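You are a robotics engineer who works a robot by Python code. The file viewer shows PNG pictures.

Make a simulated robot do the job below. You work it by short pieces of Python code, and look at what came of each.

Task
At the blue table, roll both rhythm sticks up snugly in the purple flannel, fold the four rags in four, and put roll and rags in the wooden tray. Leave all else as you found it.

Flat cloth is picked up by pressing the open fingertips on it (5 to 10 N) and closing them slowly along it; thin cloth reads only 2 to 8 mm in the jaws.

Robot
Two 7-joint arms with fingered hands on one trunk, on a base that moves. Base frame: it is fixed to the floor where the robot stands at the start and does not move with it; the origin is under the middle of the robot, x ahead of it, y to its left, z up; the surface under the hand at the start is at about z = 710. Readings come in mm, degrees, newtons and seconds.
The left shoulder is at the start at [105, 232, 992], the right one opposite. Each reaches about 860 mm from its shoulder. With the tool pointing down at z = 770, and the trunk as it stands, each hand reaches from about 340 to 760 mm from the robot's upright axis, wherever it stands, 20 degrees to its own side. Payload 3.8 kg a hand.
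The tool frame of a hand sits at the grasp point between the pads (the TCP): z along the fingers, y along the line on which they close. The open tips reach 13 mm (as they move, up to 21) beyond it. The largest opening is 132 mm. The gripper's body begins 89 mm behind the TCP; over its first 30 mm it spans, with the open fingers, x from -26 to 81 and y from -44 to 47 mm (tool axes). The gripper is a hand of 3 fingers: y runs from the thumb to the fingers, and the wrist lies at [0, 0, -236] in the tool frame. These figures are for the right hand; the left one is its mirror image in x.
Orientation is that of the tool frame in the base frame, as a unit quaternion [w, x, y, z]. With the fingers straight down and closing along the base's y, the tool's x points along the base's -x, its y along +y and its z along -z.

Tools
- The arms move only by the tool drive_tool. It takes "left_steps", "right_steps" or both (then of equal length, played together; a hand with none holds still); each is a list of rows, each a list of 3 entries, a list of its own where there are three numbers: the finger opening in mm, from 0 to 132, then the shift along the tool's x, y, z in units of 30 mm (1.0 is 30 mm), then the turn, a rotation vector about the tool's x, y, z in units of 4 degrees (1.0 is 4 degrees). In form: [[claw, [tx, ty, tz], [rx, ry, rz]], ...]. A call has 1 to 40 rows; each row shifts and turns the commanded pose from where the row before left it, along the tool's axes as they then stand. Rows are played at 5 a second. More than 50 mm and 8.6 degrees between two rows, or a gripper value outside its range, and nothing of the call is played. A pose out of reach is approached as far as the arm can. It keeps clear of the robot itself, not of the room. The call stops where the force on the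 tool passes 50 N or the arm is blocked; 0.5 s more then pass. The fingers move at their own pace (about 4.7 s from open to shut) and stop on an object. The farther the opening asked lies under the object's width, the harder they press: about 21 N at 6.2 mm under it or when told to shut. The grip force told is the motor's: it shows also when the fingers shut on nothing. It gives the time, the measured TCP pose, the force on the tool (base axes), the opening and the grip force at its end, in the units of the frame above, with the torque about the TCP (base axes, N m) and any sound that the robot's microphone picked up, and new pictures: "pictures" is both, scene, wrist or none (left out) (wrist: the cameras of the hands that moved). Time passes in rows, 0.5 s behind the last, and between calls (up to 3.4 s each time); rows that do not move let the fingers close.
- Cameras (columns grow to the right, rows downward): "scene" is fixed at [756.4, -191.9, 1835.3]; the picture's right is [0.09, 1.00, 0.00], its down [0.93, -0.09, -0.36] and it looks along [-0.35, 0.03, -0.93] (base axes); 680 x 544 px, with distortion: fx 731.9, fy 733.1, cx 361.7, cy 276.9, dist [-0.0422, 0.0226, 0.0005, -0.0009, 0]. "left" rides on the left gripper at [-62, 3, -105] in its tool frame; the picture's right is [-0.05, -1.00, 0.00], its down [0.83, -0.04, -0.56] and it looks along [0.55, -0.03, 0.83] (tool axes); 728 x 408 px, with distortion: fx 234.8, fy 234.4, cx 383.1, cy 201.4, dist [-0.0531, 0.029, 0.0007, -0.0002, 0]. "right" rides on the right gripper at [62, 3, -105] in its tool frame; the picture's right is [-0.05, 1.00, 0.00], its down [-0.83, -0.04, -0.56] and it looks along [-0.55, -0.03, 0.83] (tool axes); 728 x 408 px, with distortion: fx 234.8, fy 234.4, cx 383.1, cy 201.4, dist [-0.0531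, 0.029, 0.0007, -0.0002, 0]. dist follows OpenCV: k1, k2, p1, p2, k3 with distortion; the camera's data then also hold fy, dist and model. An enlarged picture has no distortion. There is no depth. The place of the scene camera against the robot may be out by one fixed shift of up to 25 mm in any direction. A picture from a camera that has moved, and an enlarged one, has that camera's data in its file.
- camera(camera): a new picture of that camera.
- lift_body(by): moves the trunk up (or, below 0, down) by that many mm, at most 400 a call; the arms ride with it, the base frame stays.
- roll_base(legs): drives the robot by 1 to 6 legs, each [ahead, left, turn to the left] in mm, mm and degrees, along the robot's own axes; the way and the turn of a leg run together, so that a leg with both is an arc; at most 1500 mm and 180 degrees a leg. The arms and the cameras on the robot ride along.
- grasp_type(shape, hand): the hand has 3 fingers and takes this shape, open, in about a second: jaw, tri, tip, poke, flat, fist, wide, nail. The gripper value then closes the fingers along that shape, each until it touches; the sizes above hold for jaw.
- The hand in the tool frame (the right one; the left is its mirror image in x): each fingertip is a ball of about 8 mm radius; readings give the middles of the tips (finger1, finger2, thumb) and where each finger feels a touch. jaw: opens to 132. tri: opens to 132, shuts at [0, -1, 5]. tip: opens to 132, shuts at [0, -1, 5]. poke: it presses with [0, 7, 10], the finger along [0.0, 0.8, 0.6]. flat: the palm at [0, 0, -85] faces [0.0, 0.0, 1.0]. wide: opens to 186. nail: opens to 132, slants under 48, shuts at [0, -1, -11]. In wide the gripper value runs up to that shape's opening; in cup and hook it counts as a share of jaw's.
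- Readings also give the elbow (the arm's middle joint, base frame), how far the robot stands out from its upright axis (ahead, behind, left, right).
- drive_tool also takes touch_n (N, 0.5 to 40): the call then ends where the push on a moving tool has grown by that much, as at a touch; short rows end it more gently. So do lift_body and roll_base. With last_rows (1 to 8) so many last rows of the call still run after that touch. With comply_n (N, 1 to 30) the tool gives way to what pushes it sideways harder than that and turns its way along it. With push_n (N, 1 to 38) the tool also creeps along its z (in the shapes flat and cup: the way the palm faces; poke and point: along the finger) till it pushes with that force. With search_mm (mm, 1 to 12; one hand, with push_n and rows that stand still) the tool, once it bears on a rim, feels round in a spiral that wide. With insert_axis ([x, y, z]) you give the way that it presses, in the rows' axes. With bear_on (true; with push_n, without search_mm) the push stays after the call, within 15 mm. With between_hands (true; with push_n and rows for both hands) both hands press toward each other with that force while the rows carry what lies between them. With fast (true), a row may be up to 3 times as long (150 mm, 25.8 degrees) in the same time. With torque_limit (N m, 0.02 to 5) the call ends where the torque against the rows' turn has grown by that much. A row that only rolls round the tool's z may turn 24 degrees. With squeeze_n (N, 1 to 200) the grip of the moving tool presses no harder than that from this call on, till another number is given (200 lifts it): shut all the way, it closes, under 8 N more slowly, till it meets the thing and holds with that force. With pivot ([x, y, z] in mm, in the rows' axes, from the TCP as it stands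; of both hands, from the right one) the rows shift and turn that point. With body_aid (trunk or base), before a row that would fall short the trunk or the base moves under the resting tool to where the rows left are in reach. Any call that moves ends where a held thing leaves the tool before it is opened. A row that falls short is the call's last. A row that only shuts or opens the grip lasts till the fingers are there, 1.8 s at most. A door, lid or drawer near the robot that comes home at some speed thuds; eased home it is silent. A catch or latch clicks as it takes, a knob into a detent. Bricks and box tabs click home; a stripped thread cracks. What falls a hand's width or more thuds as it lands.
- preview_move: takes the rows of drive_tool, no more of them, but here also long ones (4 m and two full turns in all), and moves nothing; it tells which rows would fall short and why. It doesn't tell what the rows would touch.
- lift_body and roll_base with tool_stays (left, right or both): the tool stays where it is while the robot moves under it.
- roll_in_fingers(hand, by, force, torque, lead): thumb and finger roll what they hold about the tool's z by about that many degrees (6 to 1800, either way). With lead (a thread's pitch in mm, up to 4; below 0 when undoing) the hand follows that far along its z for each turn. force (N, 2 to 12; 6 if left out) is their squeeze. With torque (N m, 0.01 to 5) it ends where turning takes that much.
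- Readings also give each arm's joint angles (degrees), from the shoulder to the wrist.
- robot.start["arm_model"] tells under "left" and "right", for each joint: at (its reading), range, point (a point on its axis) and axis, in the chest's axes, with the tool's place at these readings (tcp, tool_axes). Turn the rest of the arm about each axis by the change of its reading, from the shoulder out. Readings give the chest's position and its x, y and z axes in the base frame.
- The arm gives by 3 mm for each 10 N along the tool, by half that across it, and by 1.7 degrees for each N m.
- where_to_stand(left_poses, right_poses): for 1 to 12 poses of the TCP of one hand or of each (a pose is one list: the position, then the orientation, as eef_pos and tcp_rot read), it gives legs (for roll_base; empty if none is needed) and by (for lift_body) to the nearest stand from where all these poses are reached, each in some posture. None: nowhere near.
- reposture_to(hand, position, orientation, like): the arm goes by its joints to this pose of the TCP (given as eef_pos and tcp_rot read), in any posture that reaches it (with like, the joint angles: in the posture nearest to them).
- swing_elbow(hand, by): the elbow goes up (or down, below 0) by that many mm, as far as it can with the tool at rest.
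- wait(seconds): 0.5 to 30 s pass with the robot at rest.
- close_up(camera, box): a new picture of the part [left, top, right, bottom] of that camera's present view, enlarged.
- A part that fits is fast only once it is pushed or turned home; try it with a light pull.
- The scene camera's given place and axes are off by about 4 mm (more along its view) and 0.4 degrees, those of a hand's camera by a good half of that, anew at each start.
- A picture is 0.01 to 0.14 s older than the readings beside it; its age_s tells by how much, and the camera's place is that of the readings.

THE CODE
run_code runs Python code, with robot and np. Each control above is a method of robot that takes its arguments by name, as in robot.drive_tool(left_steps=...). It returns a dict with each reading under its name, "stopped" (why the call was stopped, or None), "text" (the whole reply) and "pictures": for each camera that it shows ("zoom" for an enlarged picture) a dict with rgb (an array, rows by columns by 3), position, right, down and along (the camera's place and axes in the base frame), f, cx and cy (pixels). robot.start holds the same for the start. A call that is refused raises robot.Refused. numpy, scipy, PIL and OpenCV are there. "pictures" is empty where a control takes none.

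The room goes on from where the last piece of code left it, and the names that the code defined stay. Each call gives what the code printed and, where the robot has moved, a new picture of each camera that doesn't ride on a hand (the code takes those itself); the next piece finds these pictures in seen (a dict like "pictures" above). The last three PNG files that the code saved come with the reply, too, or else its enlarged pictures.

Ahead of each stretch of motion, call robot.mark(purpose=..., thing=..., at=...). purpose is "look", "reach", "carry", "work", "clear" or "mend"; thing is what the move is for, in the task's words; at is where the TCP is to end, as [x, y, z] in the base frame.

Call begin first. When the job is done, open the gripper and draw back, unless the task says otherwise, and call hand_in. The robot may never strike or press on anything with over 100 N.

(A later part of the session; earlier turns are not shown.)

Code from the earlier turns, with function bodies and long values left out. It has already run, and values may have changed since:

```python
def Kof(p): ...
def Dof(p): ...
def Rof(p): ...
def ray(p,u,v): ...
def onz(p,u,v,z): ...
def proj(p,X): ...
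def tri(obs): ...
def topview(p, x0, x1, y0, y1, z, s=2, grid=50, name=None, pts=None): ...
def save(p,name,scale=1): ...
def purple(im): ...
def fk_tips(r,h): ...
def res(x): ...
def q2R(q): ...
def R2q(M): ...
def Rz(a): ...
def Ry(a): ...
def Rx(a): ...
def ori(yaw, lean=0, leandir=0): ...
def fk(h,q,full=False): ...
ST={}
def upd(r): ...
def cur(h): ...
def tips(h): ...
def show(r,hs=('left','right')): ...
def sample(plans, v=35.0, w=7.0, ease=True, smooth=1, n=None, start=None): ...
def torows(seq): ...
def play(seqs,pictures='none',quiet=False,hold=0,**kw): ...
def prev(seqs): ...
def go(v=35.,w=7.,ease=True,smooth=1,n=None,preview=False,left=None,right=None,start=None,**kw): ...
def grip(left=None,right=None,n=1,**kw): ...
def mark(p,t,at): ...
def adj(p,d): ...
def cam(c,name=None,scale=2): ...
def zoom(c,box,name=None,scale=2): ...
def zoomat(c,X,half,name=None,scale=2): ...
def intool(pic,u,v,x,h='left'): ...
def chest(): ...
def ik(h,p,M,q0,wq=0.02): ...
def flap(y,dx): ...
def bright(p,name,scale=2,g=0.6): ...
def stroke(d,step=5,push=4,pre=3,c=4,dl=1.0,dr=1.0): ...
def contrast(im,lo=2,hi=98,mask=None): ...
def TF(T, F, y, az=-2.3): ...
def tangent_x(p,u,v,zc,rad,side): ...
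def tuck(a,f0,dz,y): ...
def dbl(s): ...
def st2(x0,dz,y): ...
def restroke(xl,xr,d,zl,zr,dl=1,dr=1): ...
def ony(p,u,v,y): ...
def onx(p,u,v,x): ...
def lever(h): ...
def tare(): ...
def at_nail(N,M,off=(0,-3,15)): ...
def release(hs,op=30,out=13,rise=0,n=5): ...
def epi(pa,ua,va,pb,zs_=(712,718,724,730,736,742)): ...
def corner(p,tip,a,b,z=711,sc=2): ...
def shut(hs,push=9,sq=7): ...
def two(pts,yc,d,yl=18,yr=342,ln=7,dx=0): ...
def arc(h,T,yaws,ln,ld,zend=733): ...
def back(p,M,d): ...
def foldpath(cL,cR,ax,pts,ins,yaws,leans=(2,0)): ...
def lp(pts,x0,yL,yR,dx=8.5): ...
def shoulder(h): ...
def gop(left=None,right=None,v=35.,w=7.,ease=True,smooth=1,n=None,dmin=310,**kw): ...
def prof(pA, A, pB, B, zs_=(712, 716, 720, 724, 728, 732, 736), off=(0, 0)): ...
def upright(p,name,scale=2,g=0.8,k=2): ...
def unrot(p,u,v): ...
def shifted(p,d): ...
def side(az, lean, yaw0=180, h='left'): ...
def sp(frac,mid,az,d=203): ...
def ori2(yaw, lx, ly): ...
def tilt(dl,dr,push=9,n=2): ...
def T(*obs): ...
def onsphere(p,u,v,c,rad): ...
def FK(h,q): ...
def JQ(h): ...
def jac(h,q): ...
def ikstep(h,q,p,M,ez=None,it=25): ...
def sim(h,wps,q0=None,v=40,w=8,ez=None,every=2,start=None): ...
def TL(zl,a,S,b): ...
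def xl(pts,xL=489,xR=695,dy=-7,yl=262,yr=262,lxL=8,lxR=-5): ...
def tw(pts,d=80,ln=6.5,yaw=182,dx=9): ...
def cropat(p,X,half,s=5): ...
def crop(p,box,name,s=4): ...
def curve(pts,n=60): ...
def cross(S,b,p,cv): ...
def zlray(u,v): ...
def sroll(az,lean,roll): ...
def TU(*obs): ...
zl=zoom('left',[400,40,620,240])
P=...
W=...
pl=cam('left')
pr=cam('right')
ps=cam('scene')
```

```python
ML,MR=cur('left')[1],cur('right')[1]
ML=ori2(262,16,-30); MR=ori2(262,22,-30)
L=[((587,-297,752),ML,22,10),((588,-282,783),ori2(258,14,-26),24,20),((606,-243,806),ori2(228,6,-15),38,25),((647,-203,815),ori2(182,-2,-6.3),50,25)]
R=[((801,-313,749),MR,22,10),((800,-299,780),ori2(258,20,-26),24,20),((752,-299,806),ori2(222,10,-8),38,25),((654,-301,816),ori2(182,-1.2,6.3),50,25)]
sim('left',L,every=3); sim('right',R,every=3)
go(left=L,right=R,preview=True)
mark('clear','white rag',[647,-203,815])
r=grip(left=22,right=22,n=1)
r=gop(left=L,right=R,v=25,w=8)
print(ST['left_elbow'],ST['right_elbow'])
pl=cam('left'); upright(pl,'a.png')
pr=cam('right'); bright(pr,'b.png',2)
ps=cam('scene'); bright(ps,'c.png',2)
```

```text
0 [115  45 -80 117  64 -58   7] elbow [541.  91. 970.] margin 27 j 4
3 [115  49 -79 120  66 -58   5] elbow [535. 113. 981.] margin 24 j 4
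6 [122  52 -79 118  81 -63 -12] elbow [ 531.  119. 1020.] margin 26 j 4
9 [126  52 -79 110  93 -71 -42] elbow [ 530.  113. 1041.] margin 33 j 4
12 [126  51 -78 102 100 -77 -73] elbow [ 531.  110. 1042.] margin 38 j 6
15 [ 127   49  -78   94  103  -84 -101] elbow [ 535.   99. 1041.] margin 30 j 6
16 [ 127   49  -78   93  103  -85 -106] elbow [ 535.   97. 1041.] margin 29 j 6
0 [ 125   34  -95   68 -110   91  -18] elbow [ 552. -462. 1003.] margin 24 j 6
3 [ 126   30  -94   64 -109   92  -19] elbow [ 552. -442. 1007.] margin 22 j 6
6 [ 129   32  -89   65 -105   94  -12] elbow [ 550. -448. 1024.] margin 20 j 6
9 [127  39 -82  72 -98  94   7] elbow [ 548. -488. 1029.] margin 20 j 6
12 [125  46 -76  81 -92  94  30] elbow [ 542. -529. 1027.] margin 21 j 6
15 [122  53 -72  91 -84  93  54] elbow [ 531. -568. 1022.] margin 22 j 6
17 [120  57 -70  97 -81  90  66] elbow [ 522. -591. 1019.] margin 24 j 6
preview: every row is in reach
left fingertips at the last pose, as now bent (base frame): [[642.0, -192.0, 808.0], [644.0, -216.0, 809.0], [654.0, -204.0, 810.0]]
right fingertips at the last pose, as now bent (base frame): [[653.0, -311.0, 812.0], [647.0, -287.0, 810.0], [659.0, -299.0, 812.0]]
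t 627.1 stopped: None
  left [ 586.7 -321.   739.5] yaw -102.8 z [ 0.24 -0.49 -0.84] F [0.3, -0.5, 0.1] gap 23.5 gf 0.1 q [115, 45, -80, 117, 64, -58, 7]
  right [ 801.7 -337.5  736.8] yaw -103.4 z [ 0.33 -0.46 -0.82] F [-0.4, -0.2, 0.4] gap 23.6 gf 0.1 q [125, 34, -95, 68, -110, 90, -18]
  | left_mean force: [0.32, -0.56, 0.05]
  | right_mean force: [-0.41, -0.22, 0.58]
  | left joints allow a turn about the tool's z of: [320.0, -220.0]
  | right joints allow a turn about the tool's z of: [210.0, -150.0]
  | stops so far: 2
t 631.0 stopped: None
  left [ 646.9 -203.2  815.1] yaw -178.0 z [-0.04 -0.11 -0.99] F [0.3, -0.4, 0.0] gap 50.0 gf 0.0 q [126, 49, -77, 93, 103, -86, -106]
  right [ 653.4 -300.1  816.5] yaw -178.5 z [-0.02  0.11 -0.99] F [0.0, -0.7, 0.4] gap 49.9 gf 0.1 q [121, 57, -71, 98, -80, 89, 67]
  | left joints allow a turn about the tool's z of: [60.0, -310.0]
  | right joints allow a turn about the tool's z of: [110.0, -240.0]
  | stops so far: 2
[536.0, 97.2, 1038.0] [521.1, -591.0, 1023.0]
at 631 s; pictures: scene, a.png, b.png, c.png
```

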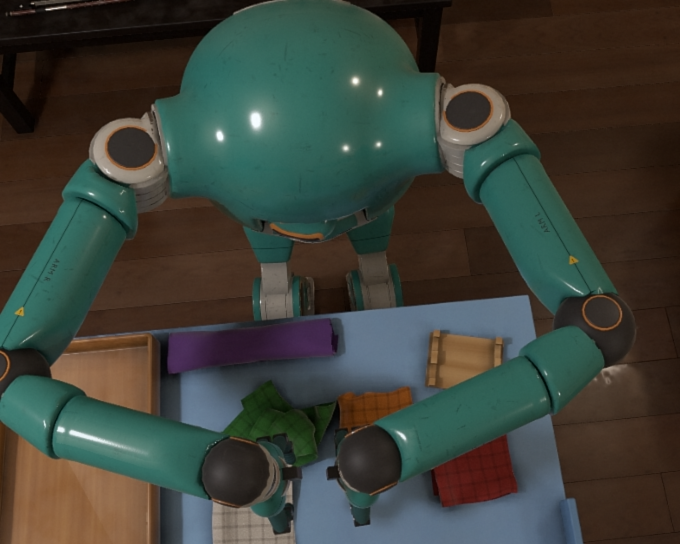

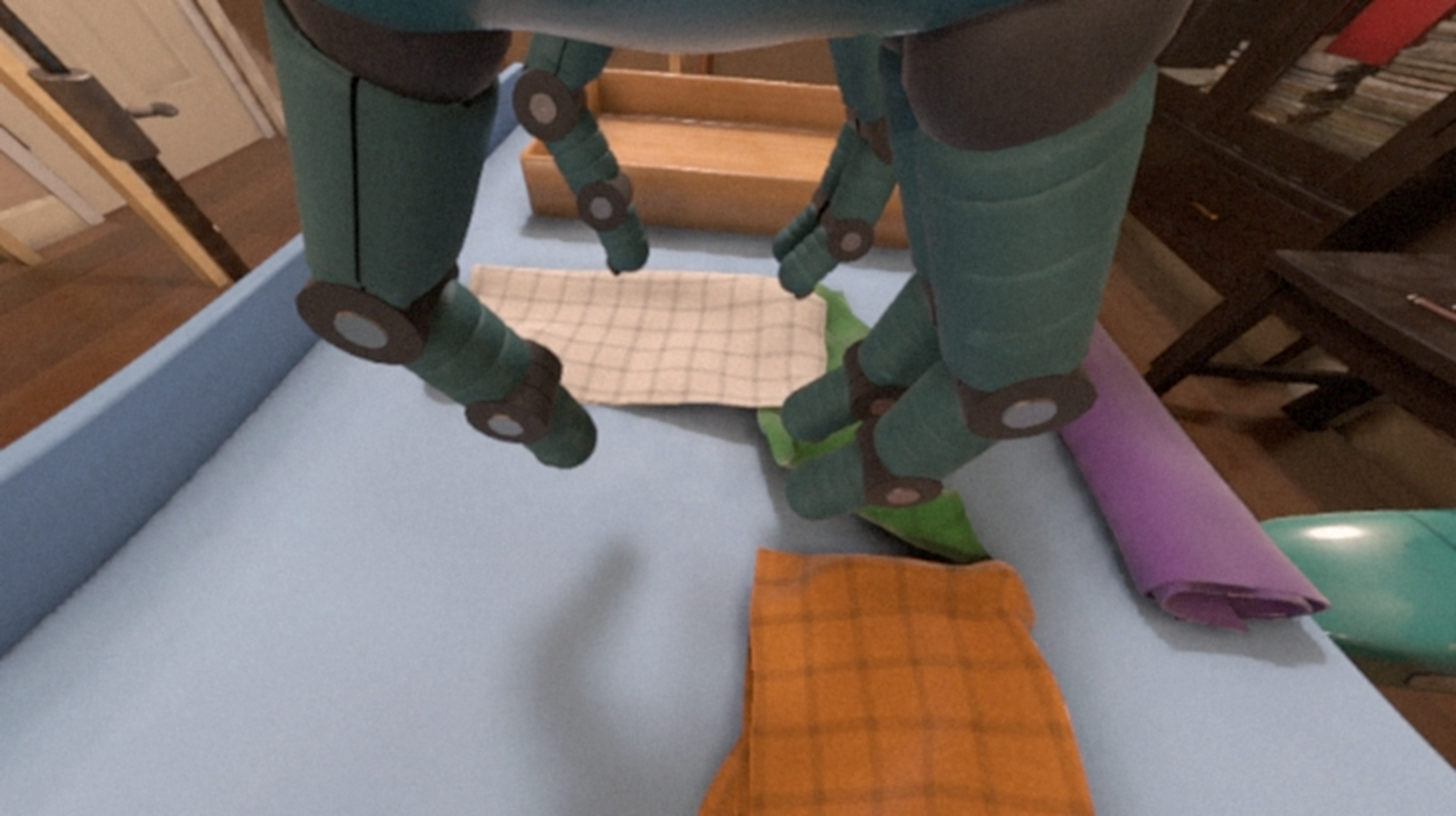

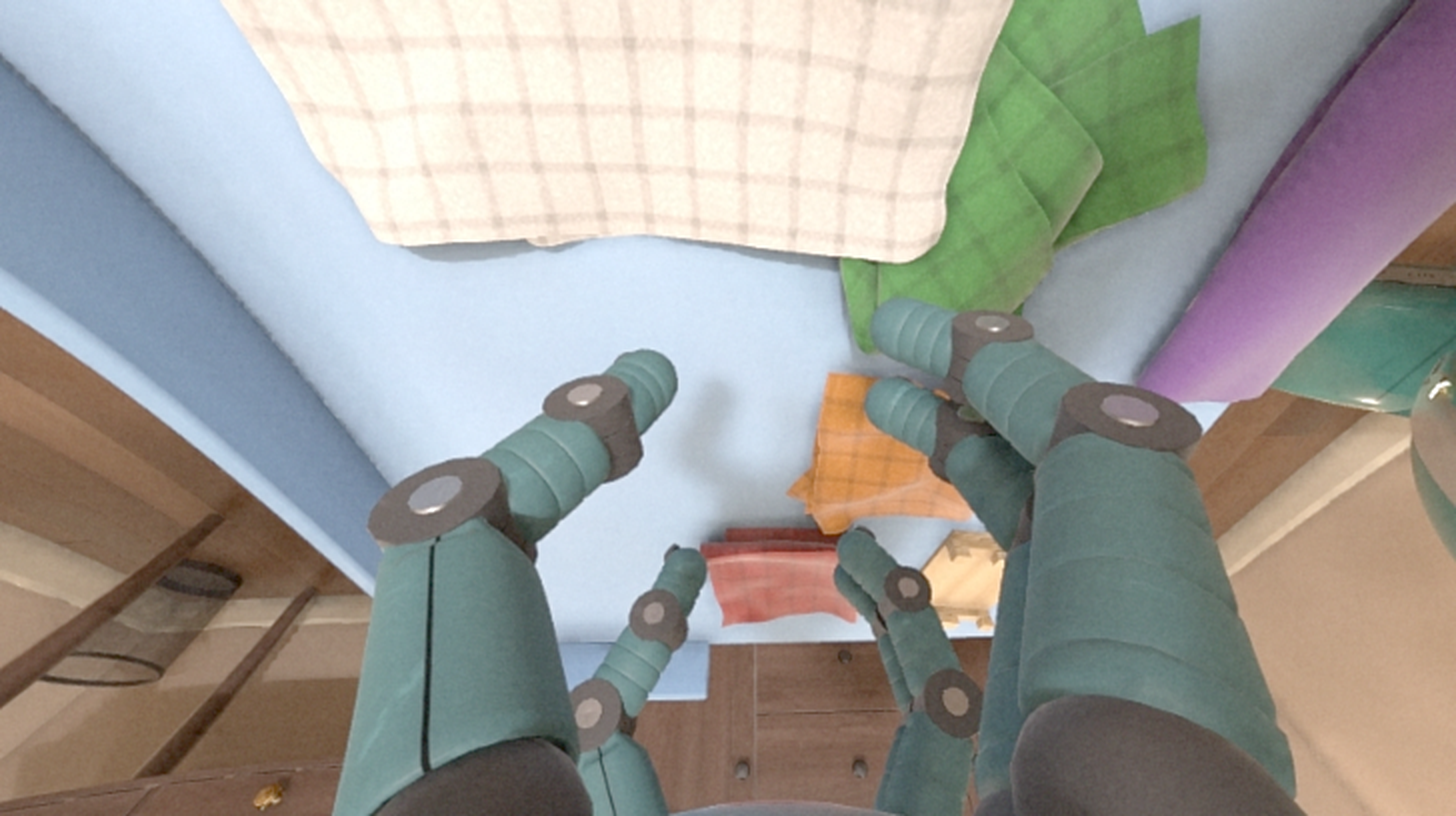

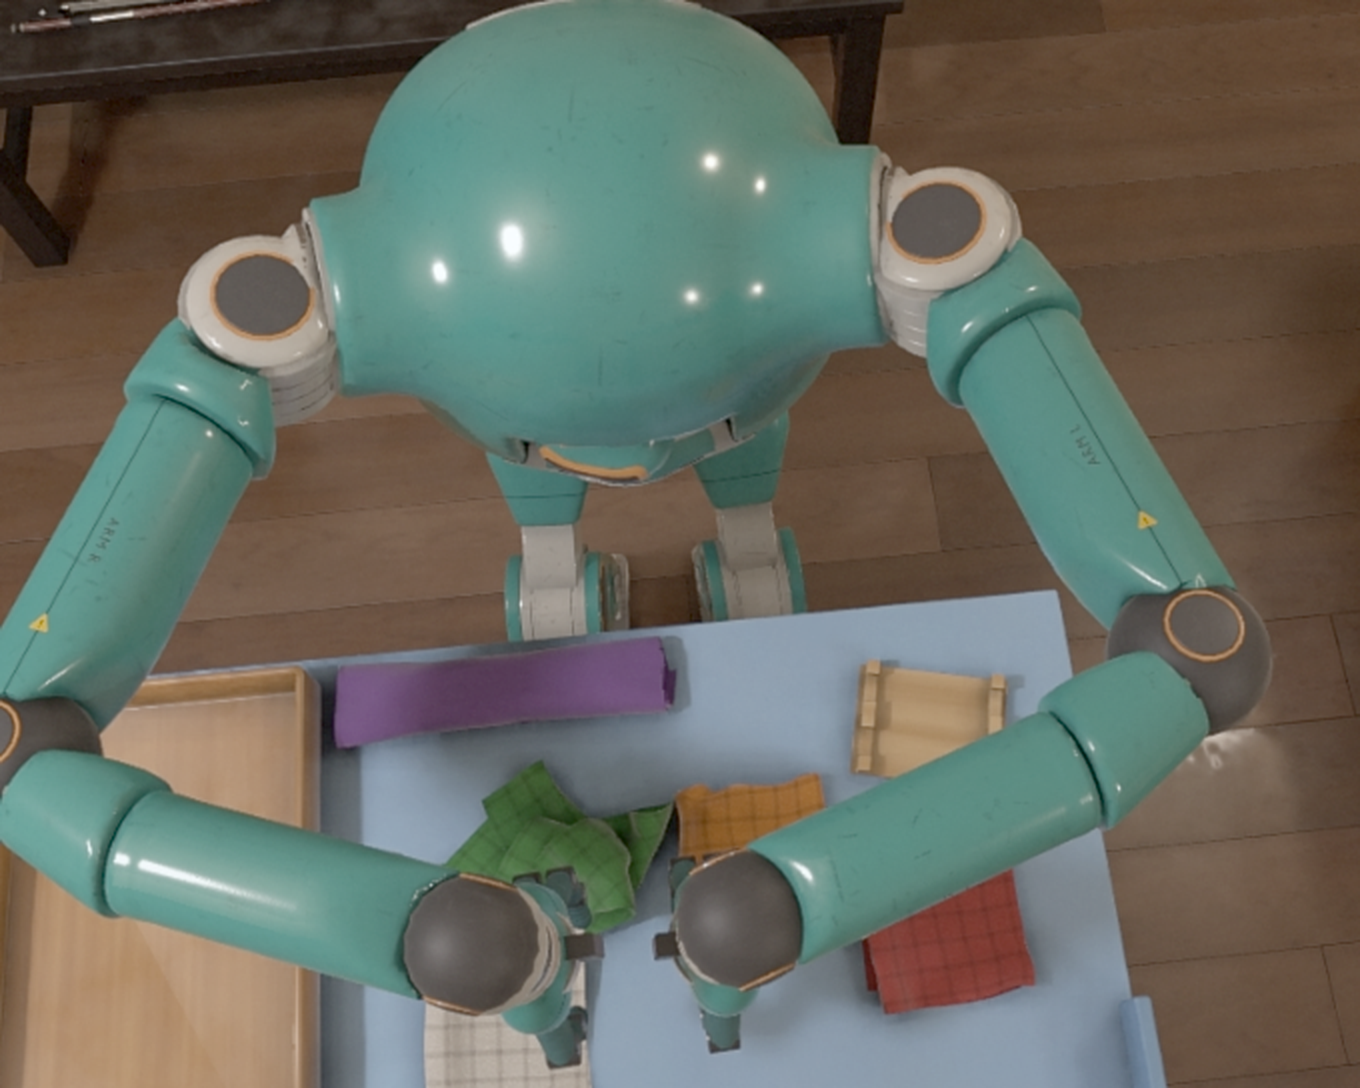

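```python
topview(pl,470,870,-480,-200,716,s=2.5,grid=50,name='a.png')
topview(pr,470,870,-480,-200,716,s=2.5,grid=50,name='b.png')
print('corners: C0',tri([(pl,*unrot(pl,824,300)),(pr,1008/2,0)]))
print(ST.get('base_pos'),[ (k,ST[k]) for k in ST if 'base' in k or 'stand' in k or 'chest' in k])
```

```text
corners: C0 (array([ 576.21470417, -376.14705395,  736.7424254 ]), [2.9, 2.9])
None [('stands out', [600.0, 290.0, 380.0, 430.0]), ('chest position', [180.8, -223.2, 983.3]), ('chest axes', [[0.8322, 0.0016, -0.5545], [-0.0019, 1.0, 0.0001], [0.5545, 0.001, 0.8322]])]
at 631 s; pictures: a.png, b.png
```

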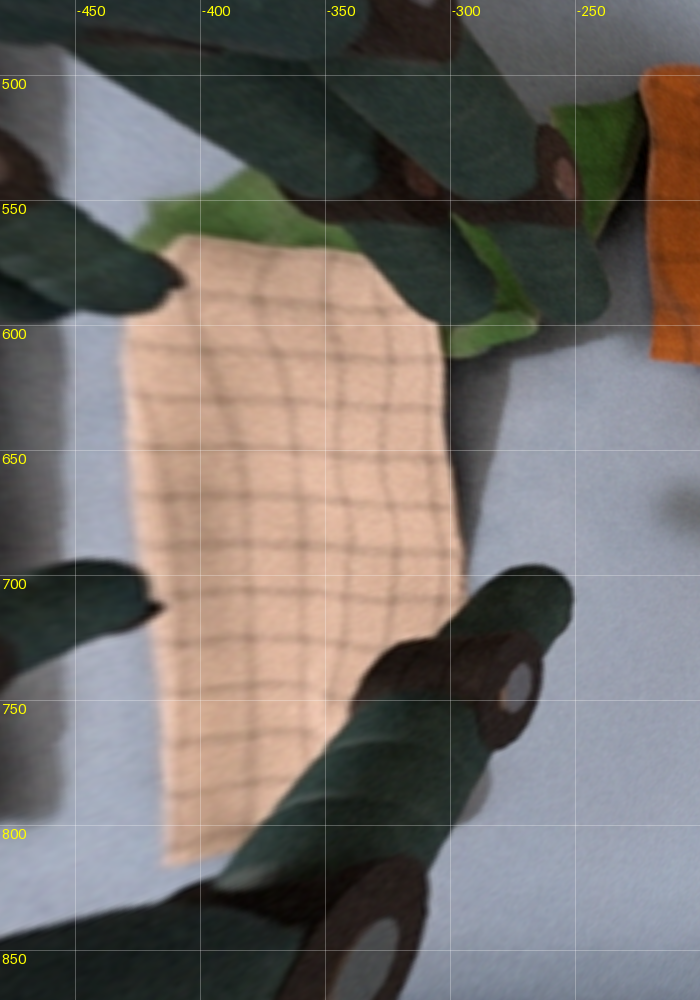

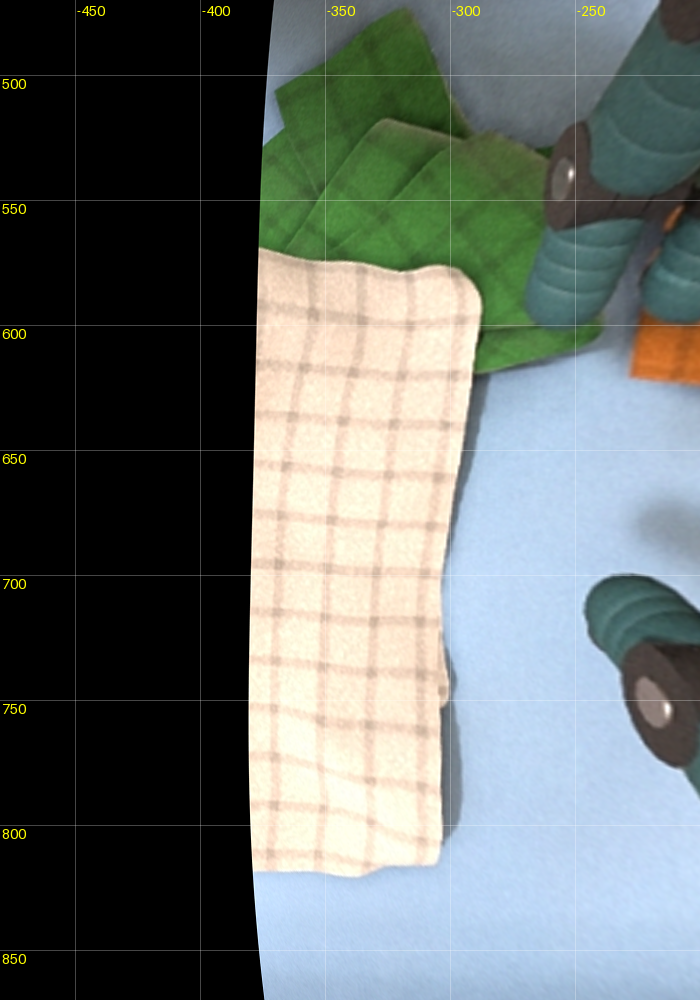

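```python
mark('reach','white rag',[690,-309,815])
r=upd(robot.roll_base(legs=[[43,-106,0]])); show(r)
print(r['text'][:600])
print(ST['chest position'],shoulder('left'),shoulder('right'))
pl=cam('left'); upright(pl,'a.png')
pr=cam('right'); bright(pr,'b.png',2)
```

```text
t 632.4 stopped: None
  left [ 691.4 -313.1  814.4] yaw -177.9 z [-0.04 -0.11 -0.99] F [0.4, -0.8, 0.1] gap 50.0 gf 0.1 q [126, 49, -77, 93, 103, -86, -106]
  right [ 697.8 -409.7  816. ] yaw -178.3 z [-0.02  0.11 -0.99] F [0.0, -0.9, 0.0] gap 49.9 gf 0.0 q [121, 57, -71, 97, -80, 90, 67]
  | stops so far: 2
time: 632.4
left_eef_pos: [691.4, -313.1, 814.4]
left_tcp_rot: [0.052, 0.719, -0.692, 0.024]
left_force: [0.4, -0.8, 0.1]
left_ft_torque: [0.12, 0.09, -0.01]
left_finger_gap: 50.0
left_gripper_force: 0.1
left_shape: jaw
left_fingertips: [[-12.1, 33.1, 4.8], [11.8, 33.5, 5.0], [0.5, -33.9, 3.3]]
left_joint angles: [126.3, 48.8, -76.7, 92.7, 102.6, -86.0, -105.9]
left_elbow: [579.9, -11.9, 1037.8]
right_eef_pos: [697.8, -409.7, 816.0]
right_tcp_rot: [-0.032, 0.716, -0.696, -0.047]
right_force: [0.0, -0.9, 0.0]
right_ft_torque: [0.14, 0.02, 0.02]
right_finger_gap: 49.9
right_gripper_force: 0.0
ri
[225.0, -333.3, 983.2] [232.00044 -92.69336 987.54662] [ 232.8666  -573.89336  986.72858]
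at 632 s; pictures: scene, a.png, b.png
```

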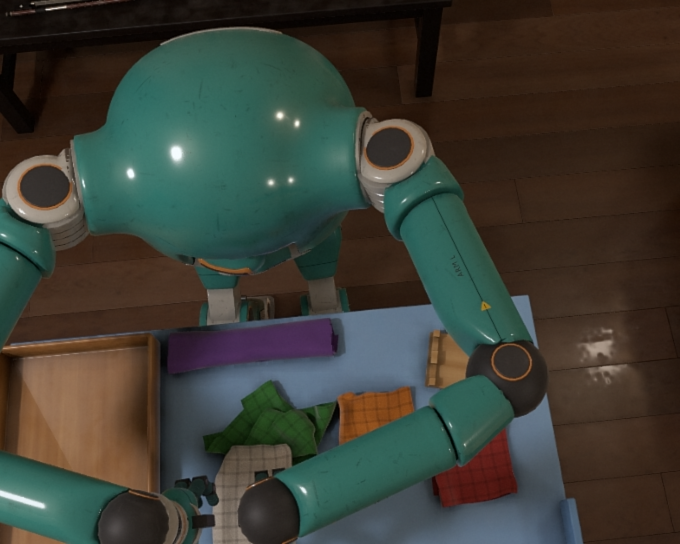

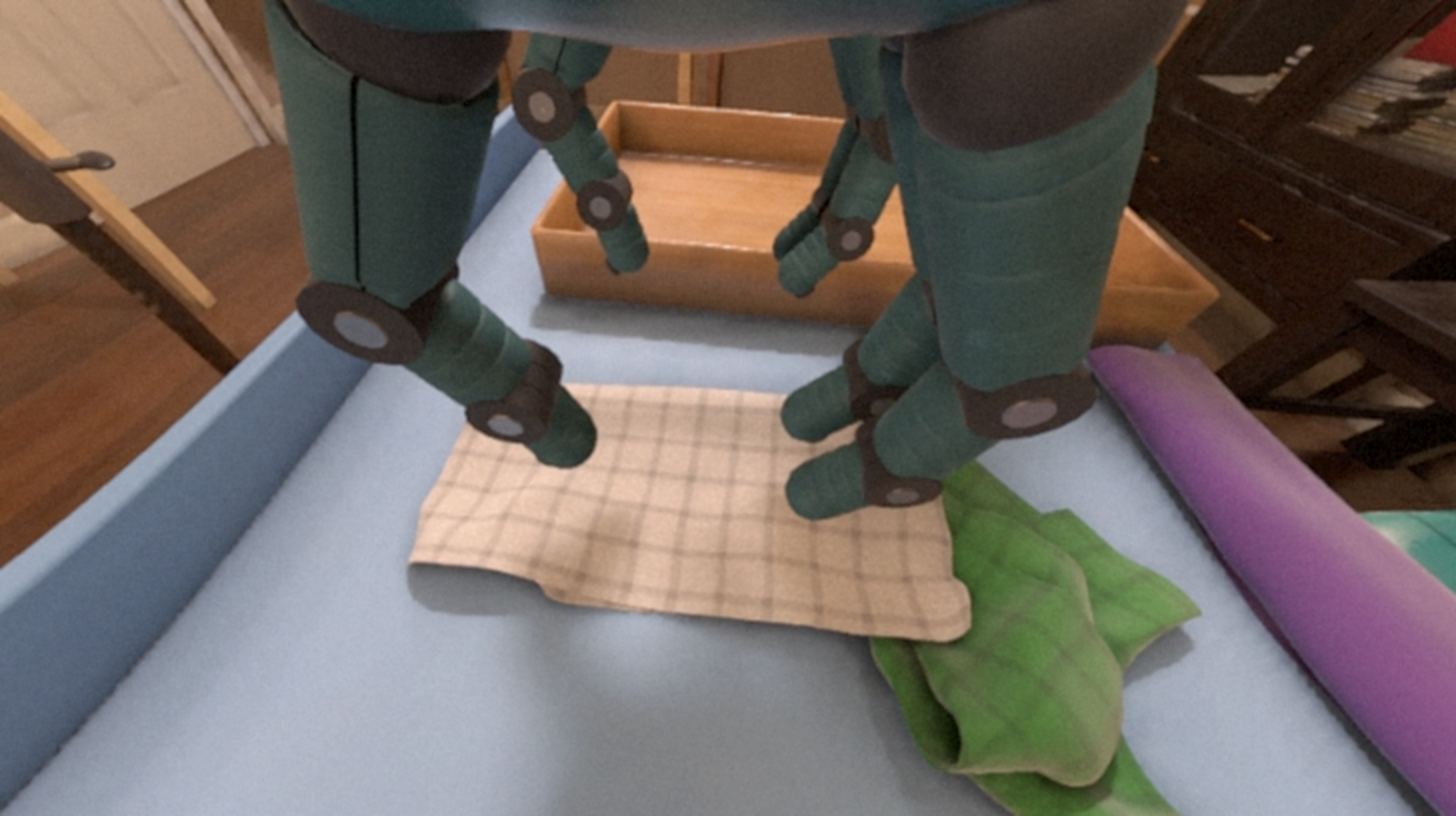

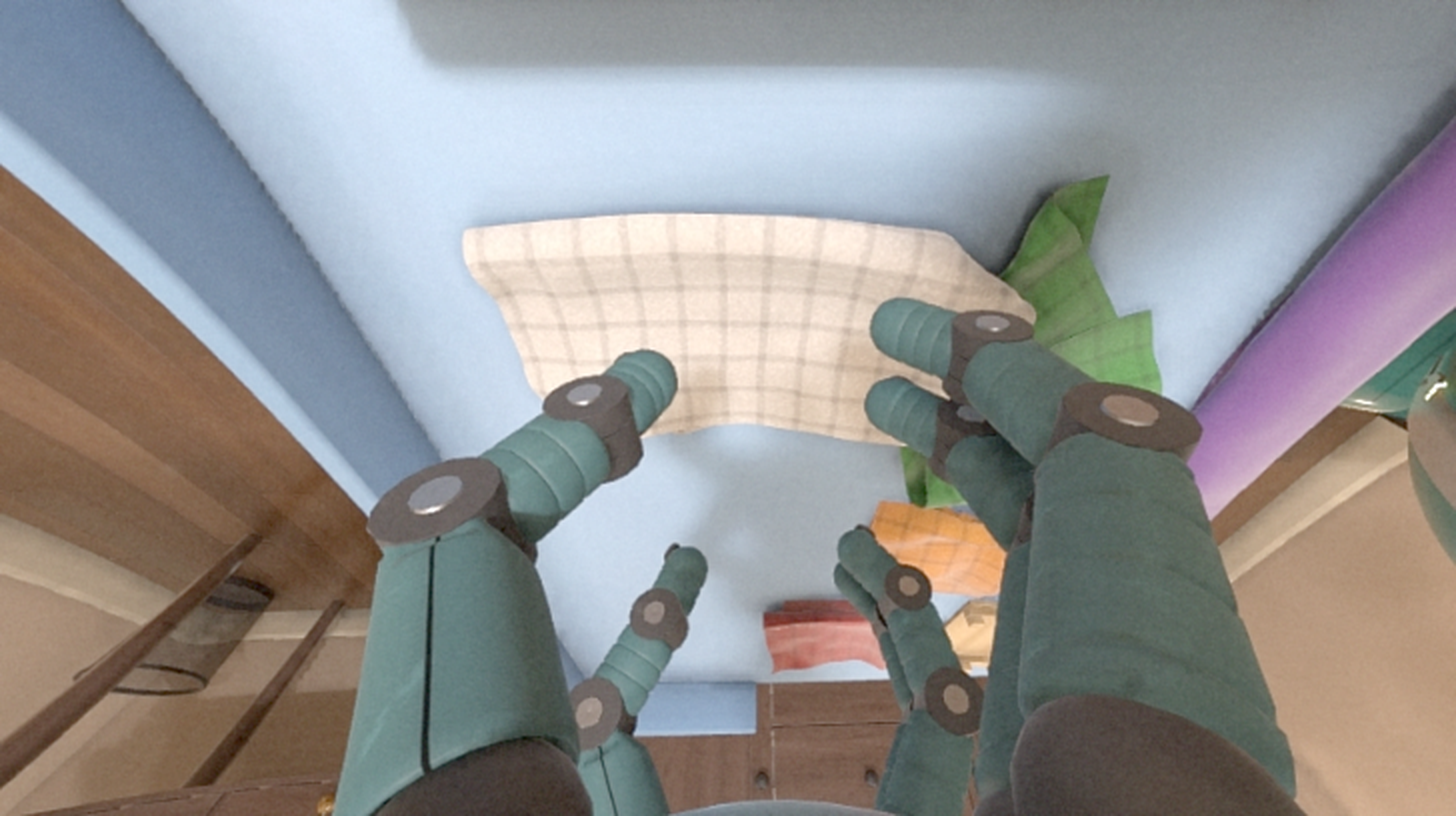

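```python
topview(pl,520,860,-460,-240,713,s=3,grid=20,name='a.png')
topview(pr,520,860,-460,-240,713,s=3,grid=20,name='b.png')
```

```text
at 632 s; pictures: a.png, b.png
```

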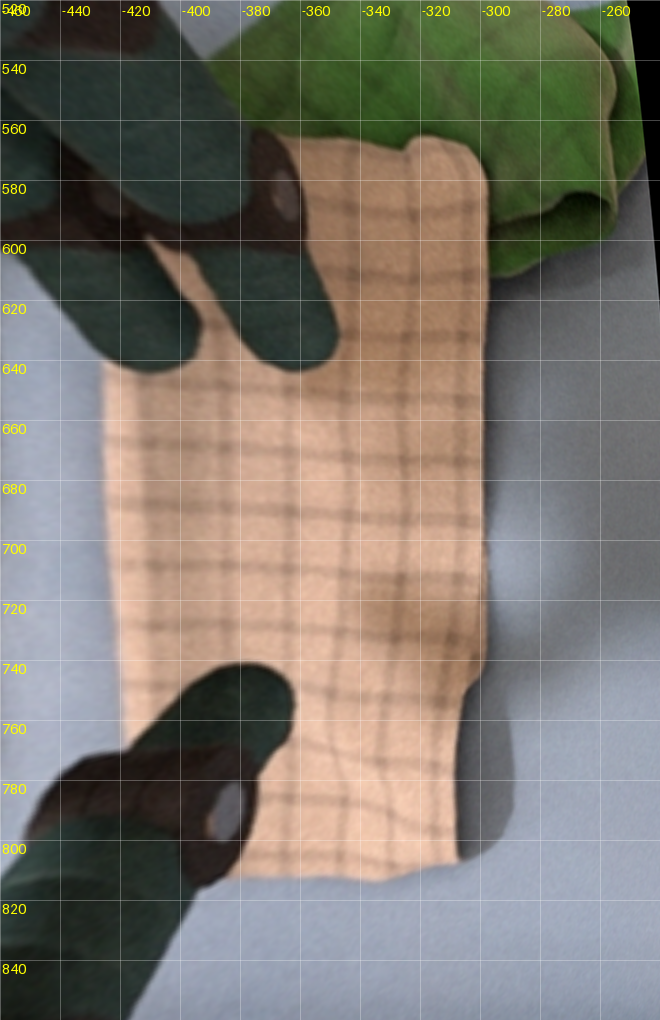

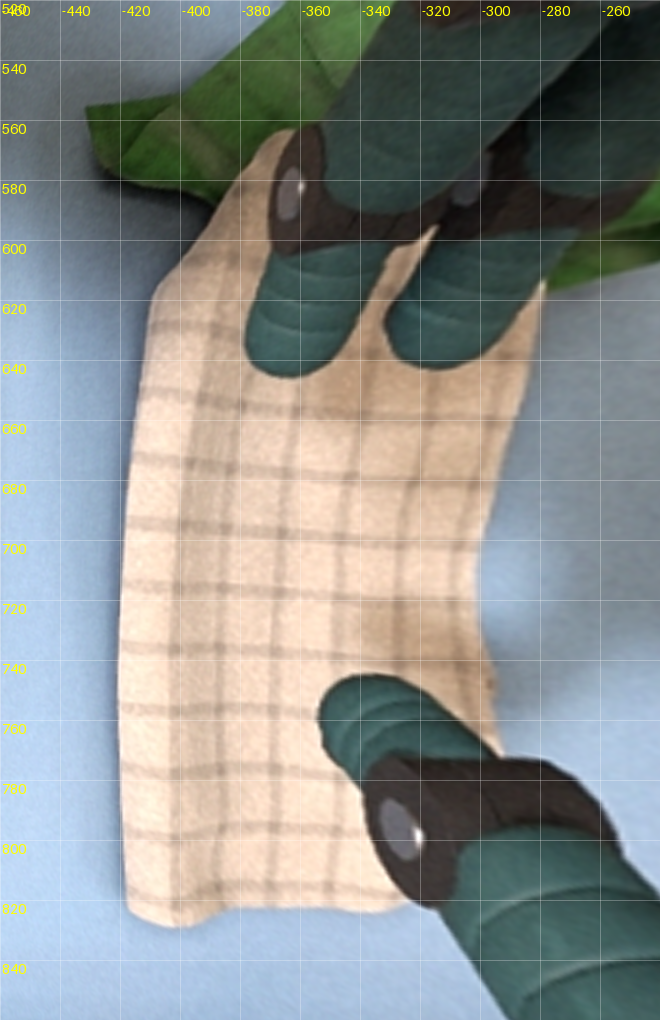

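```python
mark('reach','white rag',[693,-318,722])
r=gop(left=[((693,-318,727),ori2(178,-2,-6.3),50)],right=[((698,-400,728),ori2(178,-1.2,6.3),50)],v=22)
tare()
r=grip(50,50,n=4,push_n=8,squeeze_n=15)
print(lever('left'),'|',lever('right'))
print({k:ST[k] for k in ST if 'touch' in k})
pl=cam('left'); upright(pl,'a.png')
pr=cam('right'); bright(pr,'b.png',2)
```

```text
t 634.2 stopped: None
  left [ 692.3 -317.2  727.6] yaw 177.9 z [-0.04 -0.11 -0.99] F [0.2, -0.5, 0.2] gap 50.0 gf 0.0 q [119, 46, -81, 92, 95, -78, -110]
  right [ 697.2 -399.2  728.1] yaw 178.1 z [-0.02  0.1  -0.99] F [-0.1, -0.6, 0.4] gap 49.9 gf 0.1 q [113, 54, -74, 98, -88, 82, 71]
  | left joints allow a turn about the tool's z of: [60.0, -280.0]
  | right joints allow a turn about the tool's z of: [100.0, -240.0]
  | stops so far: 2
t 635.5 stopped: None
  left [ 692.2 -317.6  724.2] yaw 178.0 z [-0.03 -0.11 -0.99] F [0.3, 0.9, 8.7] gap 49.4 gf 0.1 q [118, 46, -81, 92, 95, -78, -110]
  right [ 697.3 -398.7  725. ] yaw 178.1 z [-0.02  0.1  -0.99] F [0.0, -2.1, 9.0] gap 50.2 gf 0.0 q [113, 53, -75, 98, -89, 82, 71]
  | left_mean force: [0.28, 0.32, 5.8]
  | left_touch: [-, -, [-4.7, -38.4, 13.8]]
  | right_mean force: [-0.21, -1.74, 5.81]
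  | right_touch: [-, -, [4.7, -39.4, 14.1]]
  | left joints allow a turn about the tool's z of: [60.0, -280.0]
  | right joints allow a turn about the tool's z of: [100.0, -240.0]
  | stops so far: 2
Fz 8.7 lever y -3 x -10 | Fz 9.0 lever y 9 x 11
{'left_touch': [None, None, [-4.7, -38.4, 13.8]], 'right_touch': [None, None, [4.7, -39.4, 14.1]]}
at 636 s; pictures: scene, a.png, b.png
```

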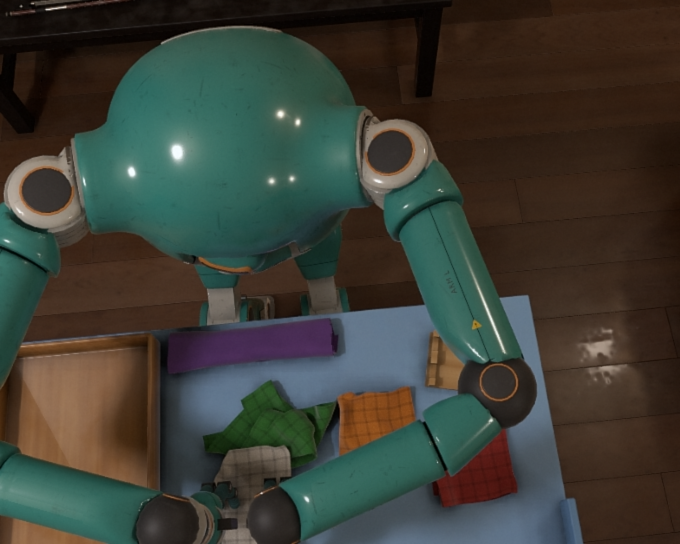

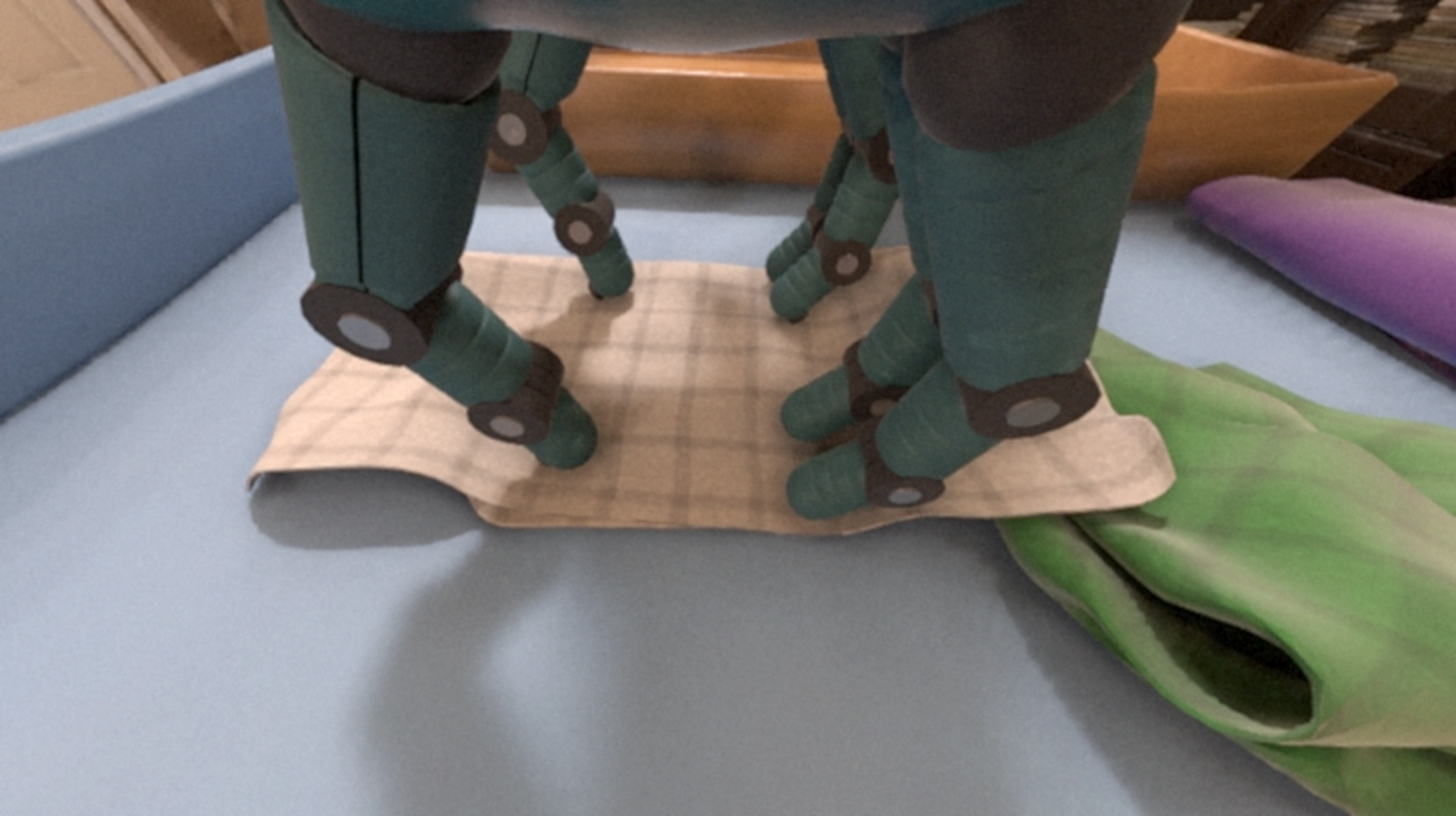

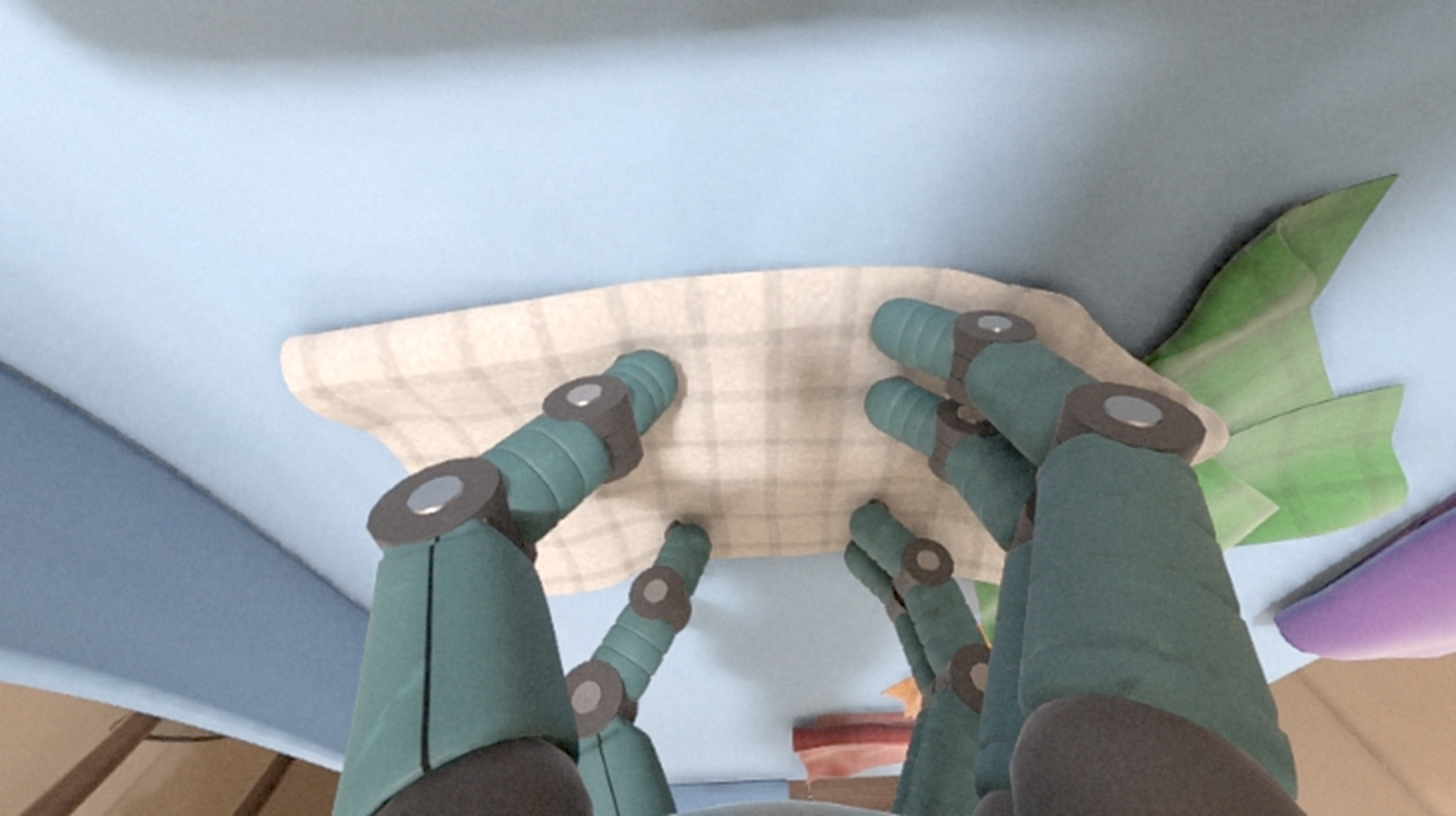

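```python
mark('work','white rag',cur('left')[0].tolist())
r=grip(0,0,n=3,push_n=7,squeeze_n=15)
pl=cam('left'); upright(pl,'a.png')
pr=cam('right'); bright(pr,'b.png',2)
```

```text
t 639.0 stopped: None
  left [ 691.5 -319.3  724.7] yaw 177.8 z [-0.04 -0.12 -0.99] F [-1.3, -1.5, 6.1] gap 0.0 gf 14.8 q [118, 46, -81, 92, 95, -78, -110]
  right [ 697.6 -397.4  725.6] yaw 178.1 z [-0.02  0.11 -0.99] F [0.1, 0.7, 6.9] gap 0.0 gf 14.8 q [112, 53, -74, 98, -88, 82, 71]
  | left_mean force: [-1.26, -1.68, 6.03]
  | right_mean force: [0.03, 1.0, 6.06]
  | left joints allow a turn about the tool's z of: [60.0, -280.0]
  | right joints allow a turn about the tool's z of: [100.0, -240.0]
  | stops so far: 2
at 639 s; pictures: scene, a.png, b.png
```

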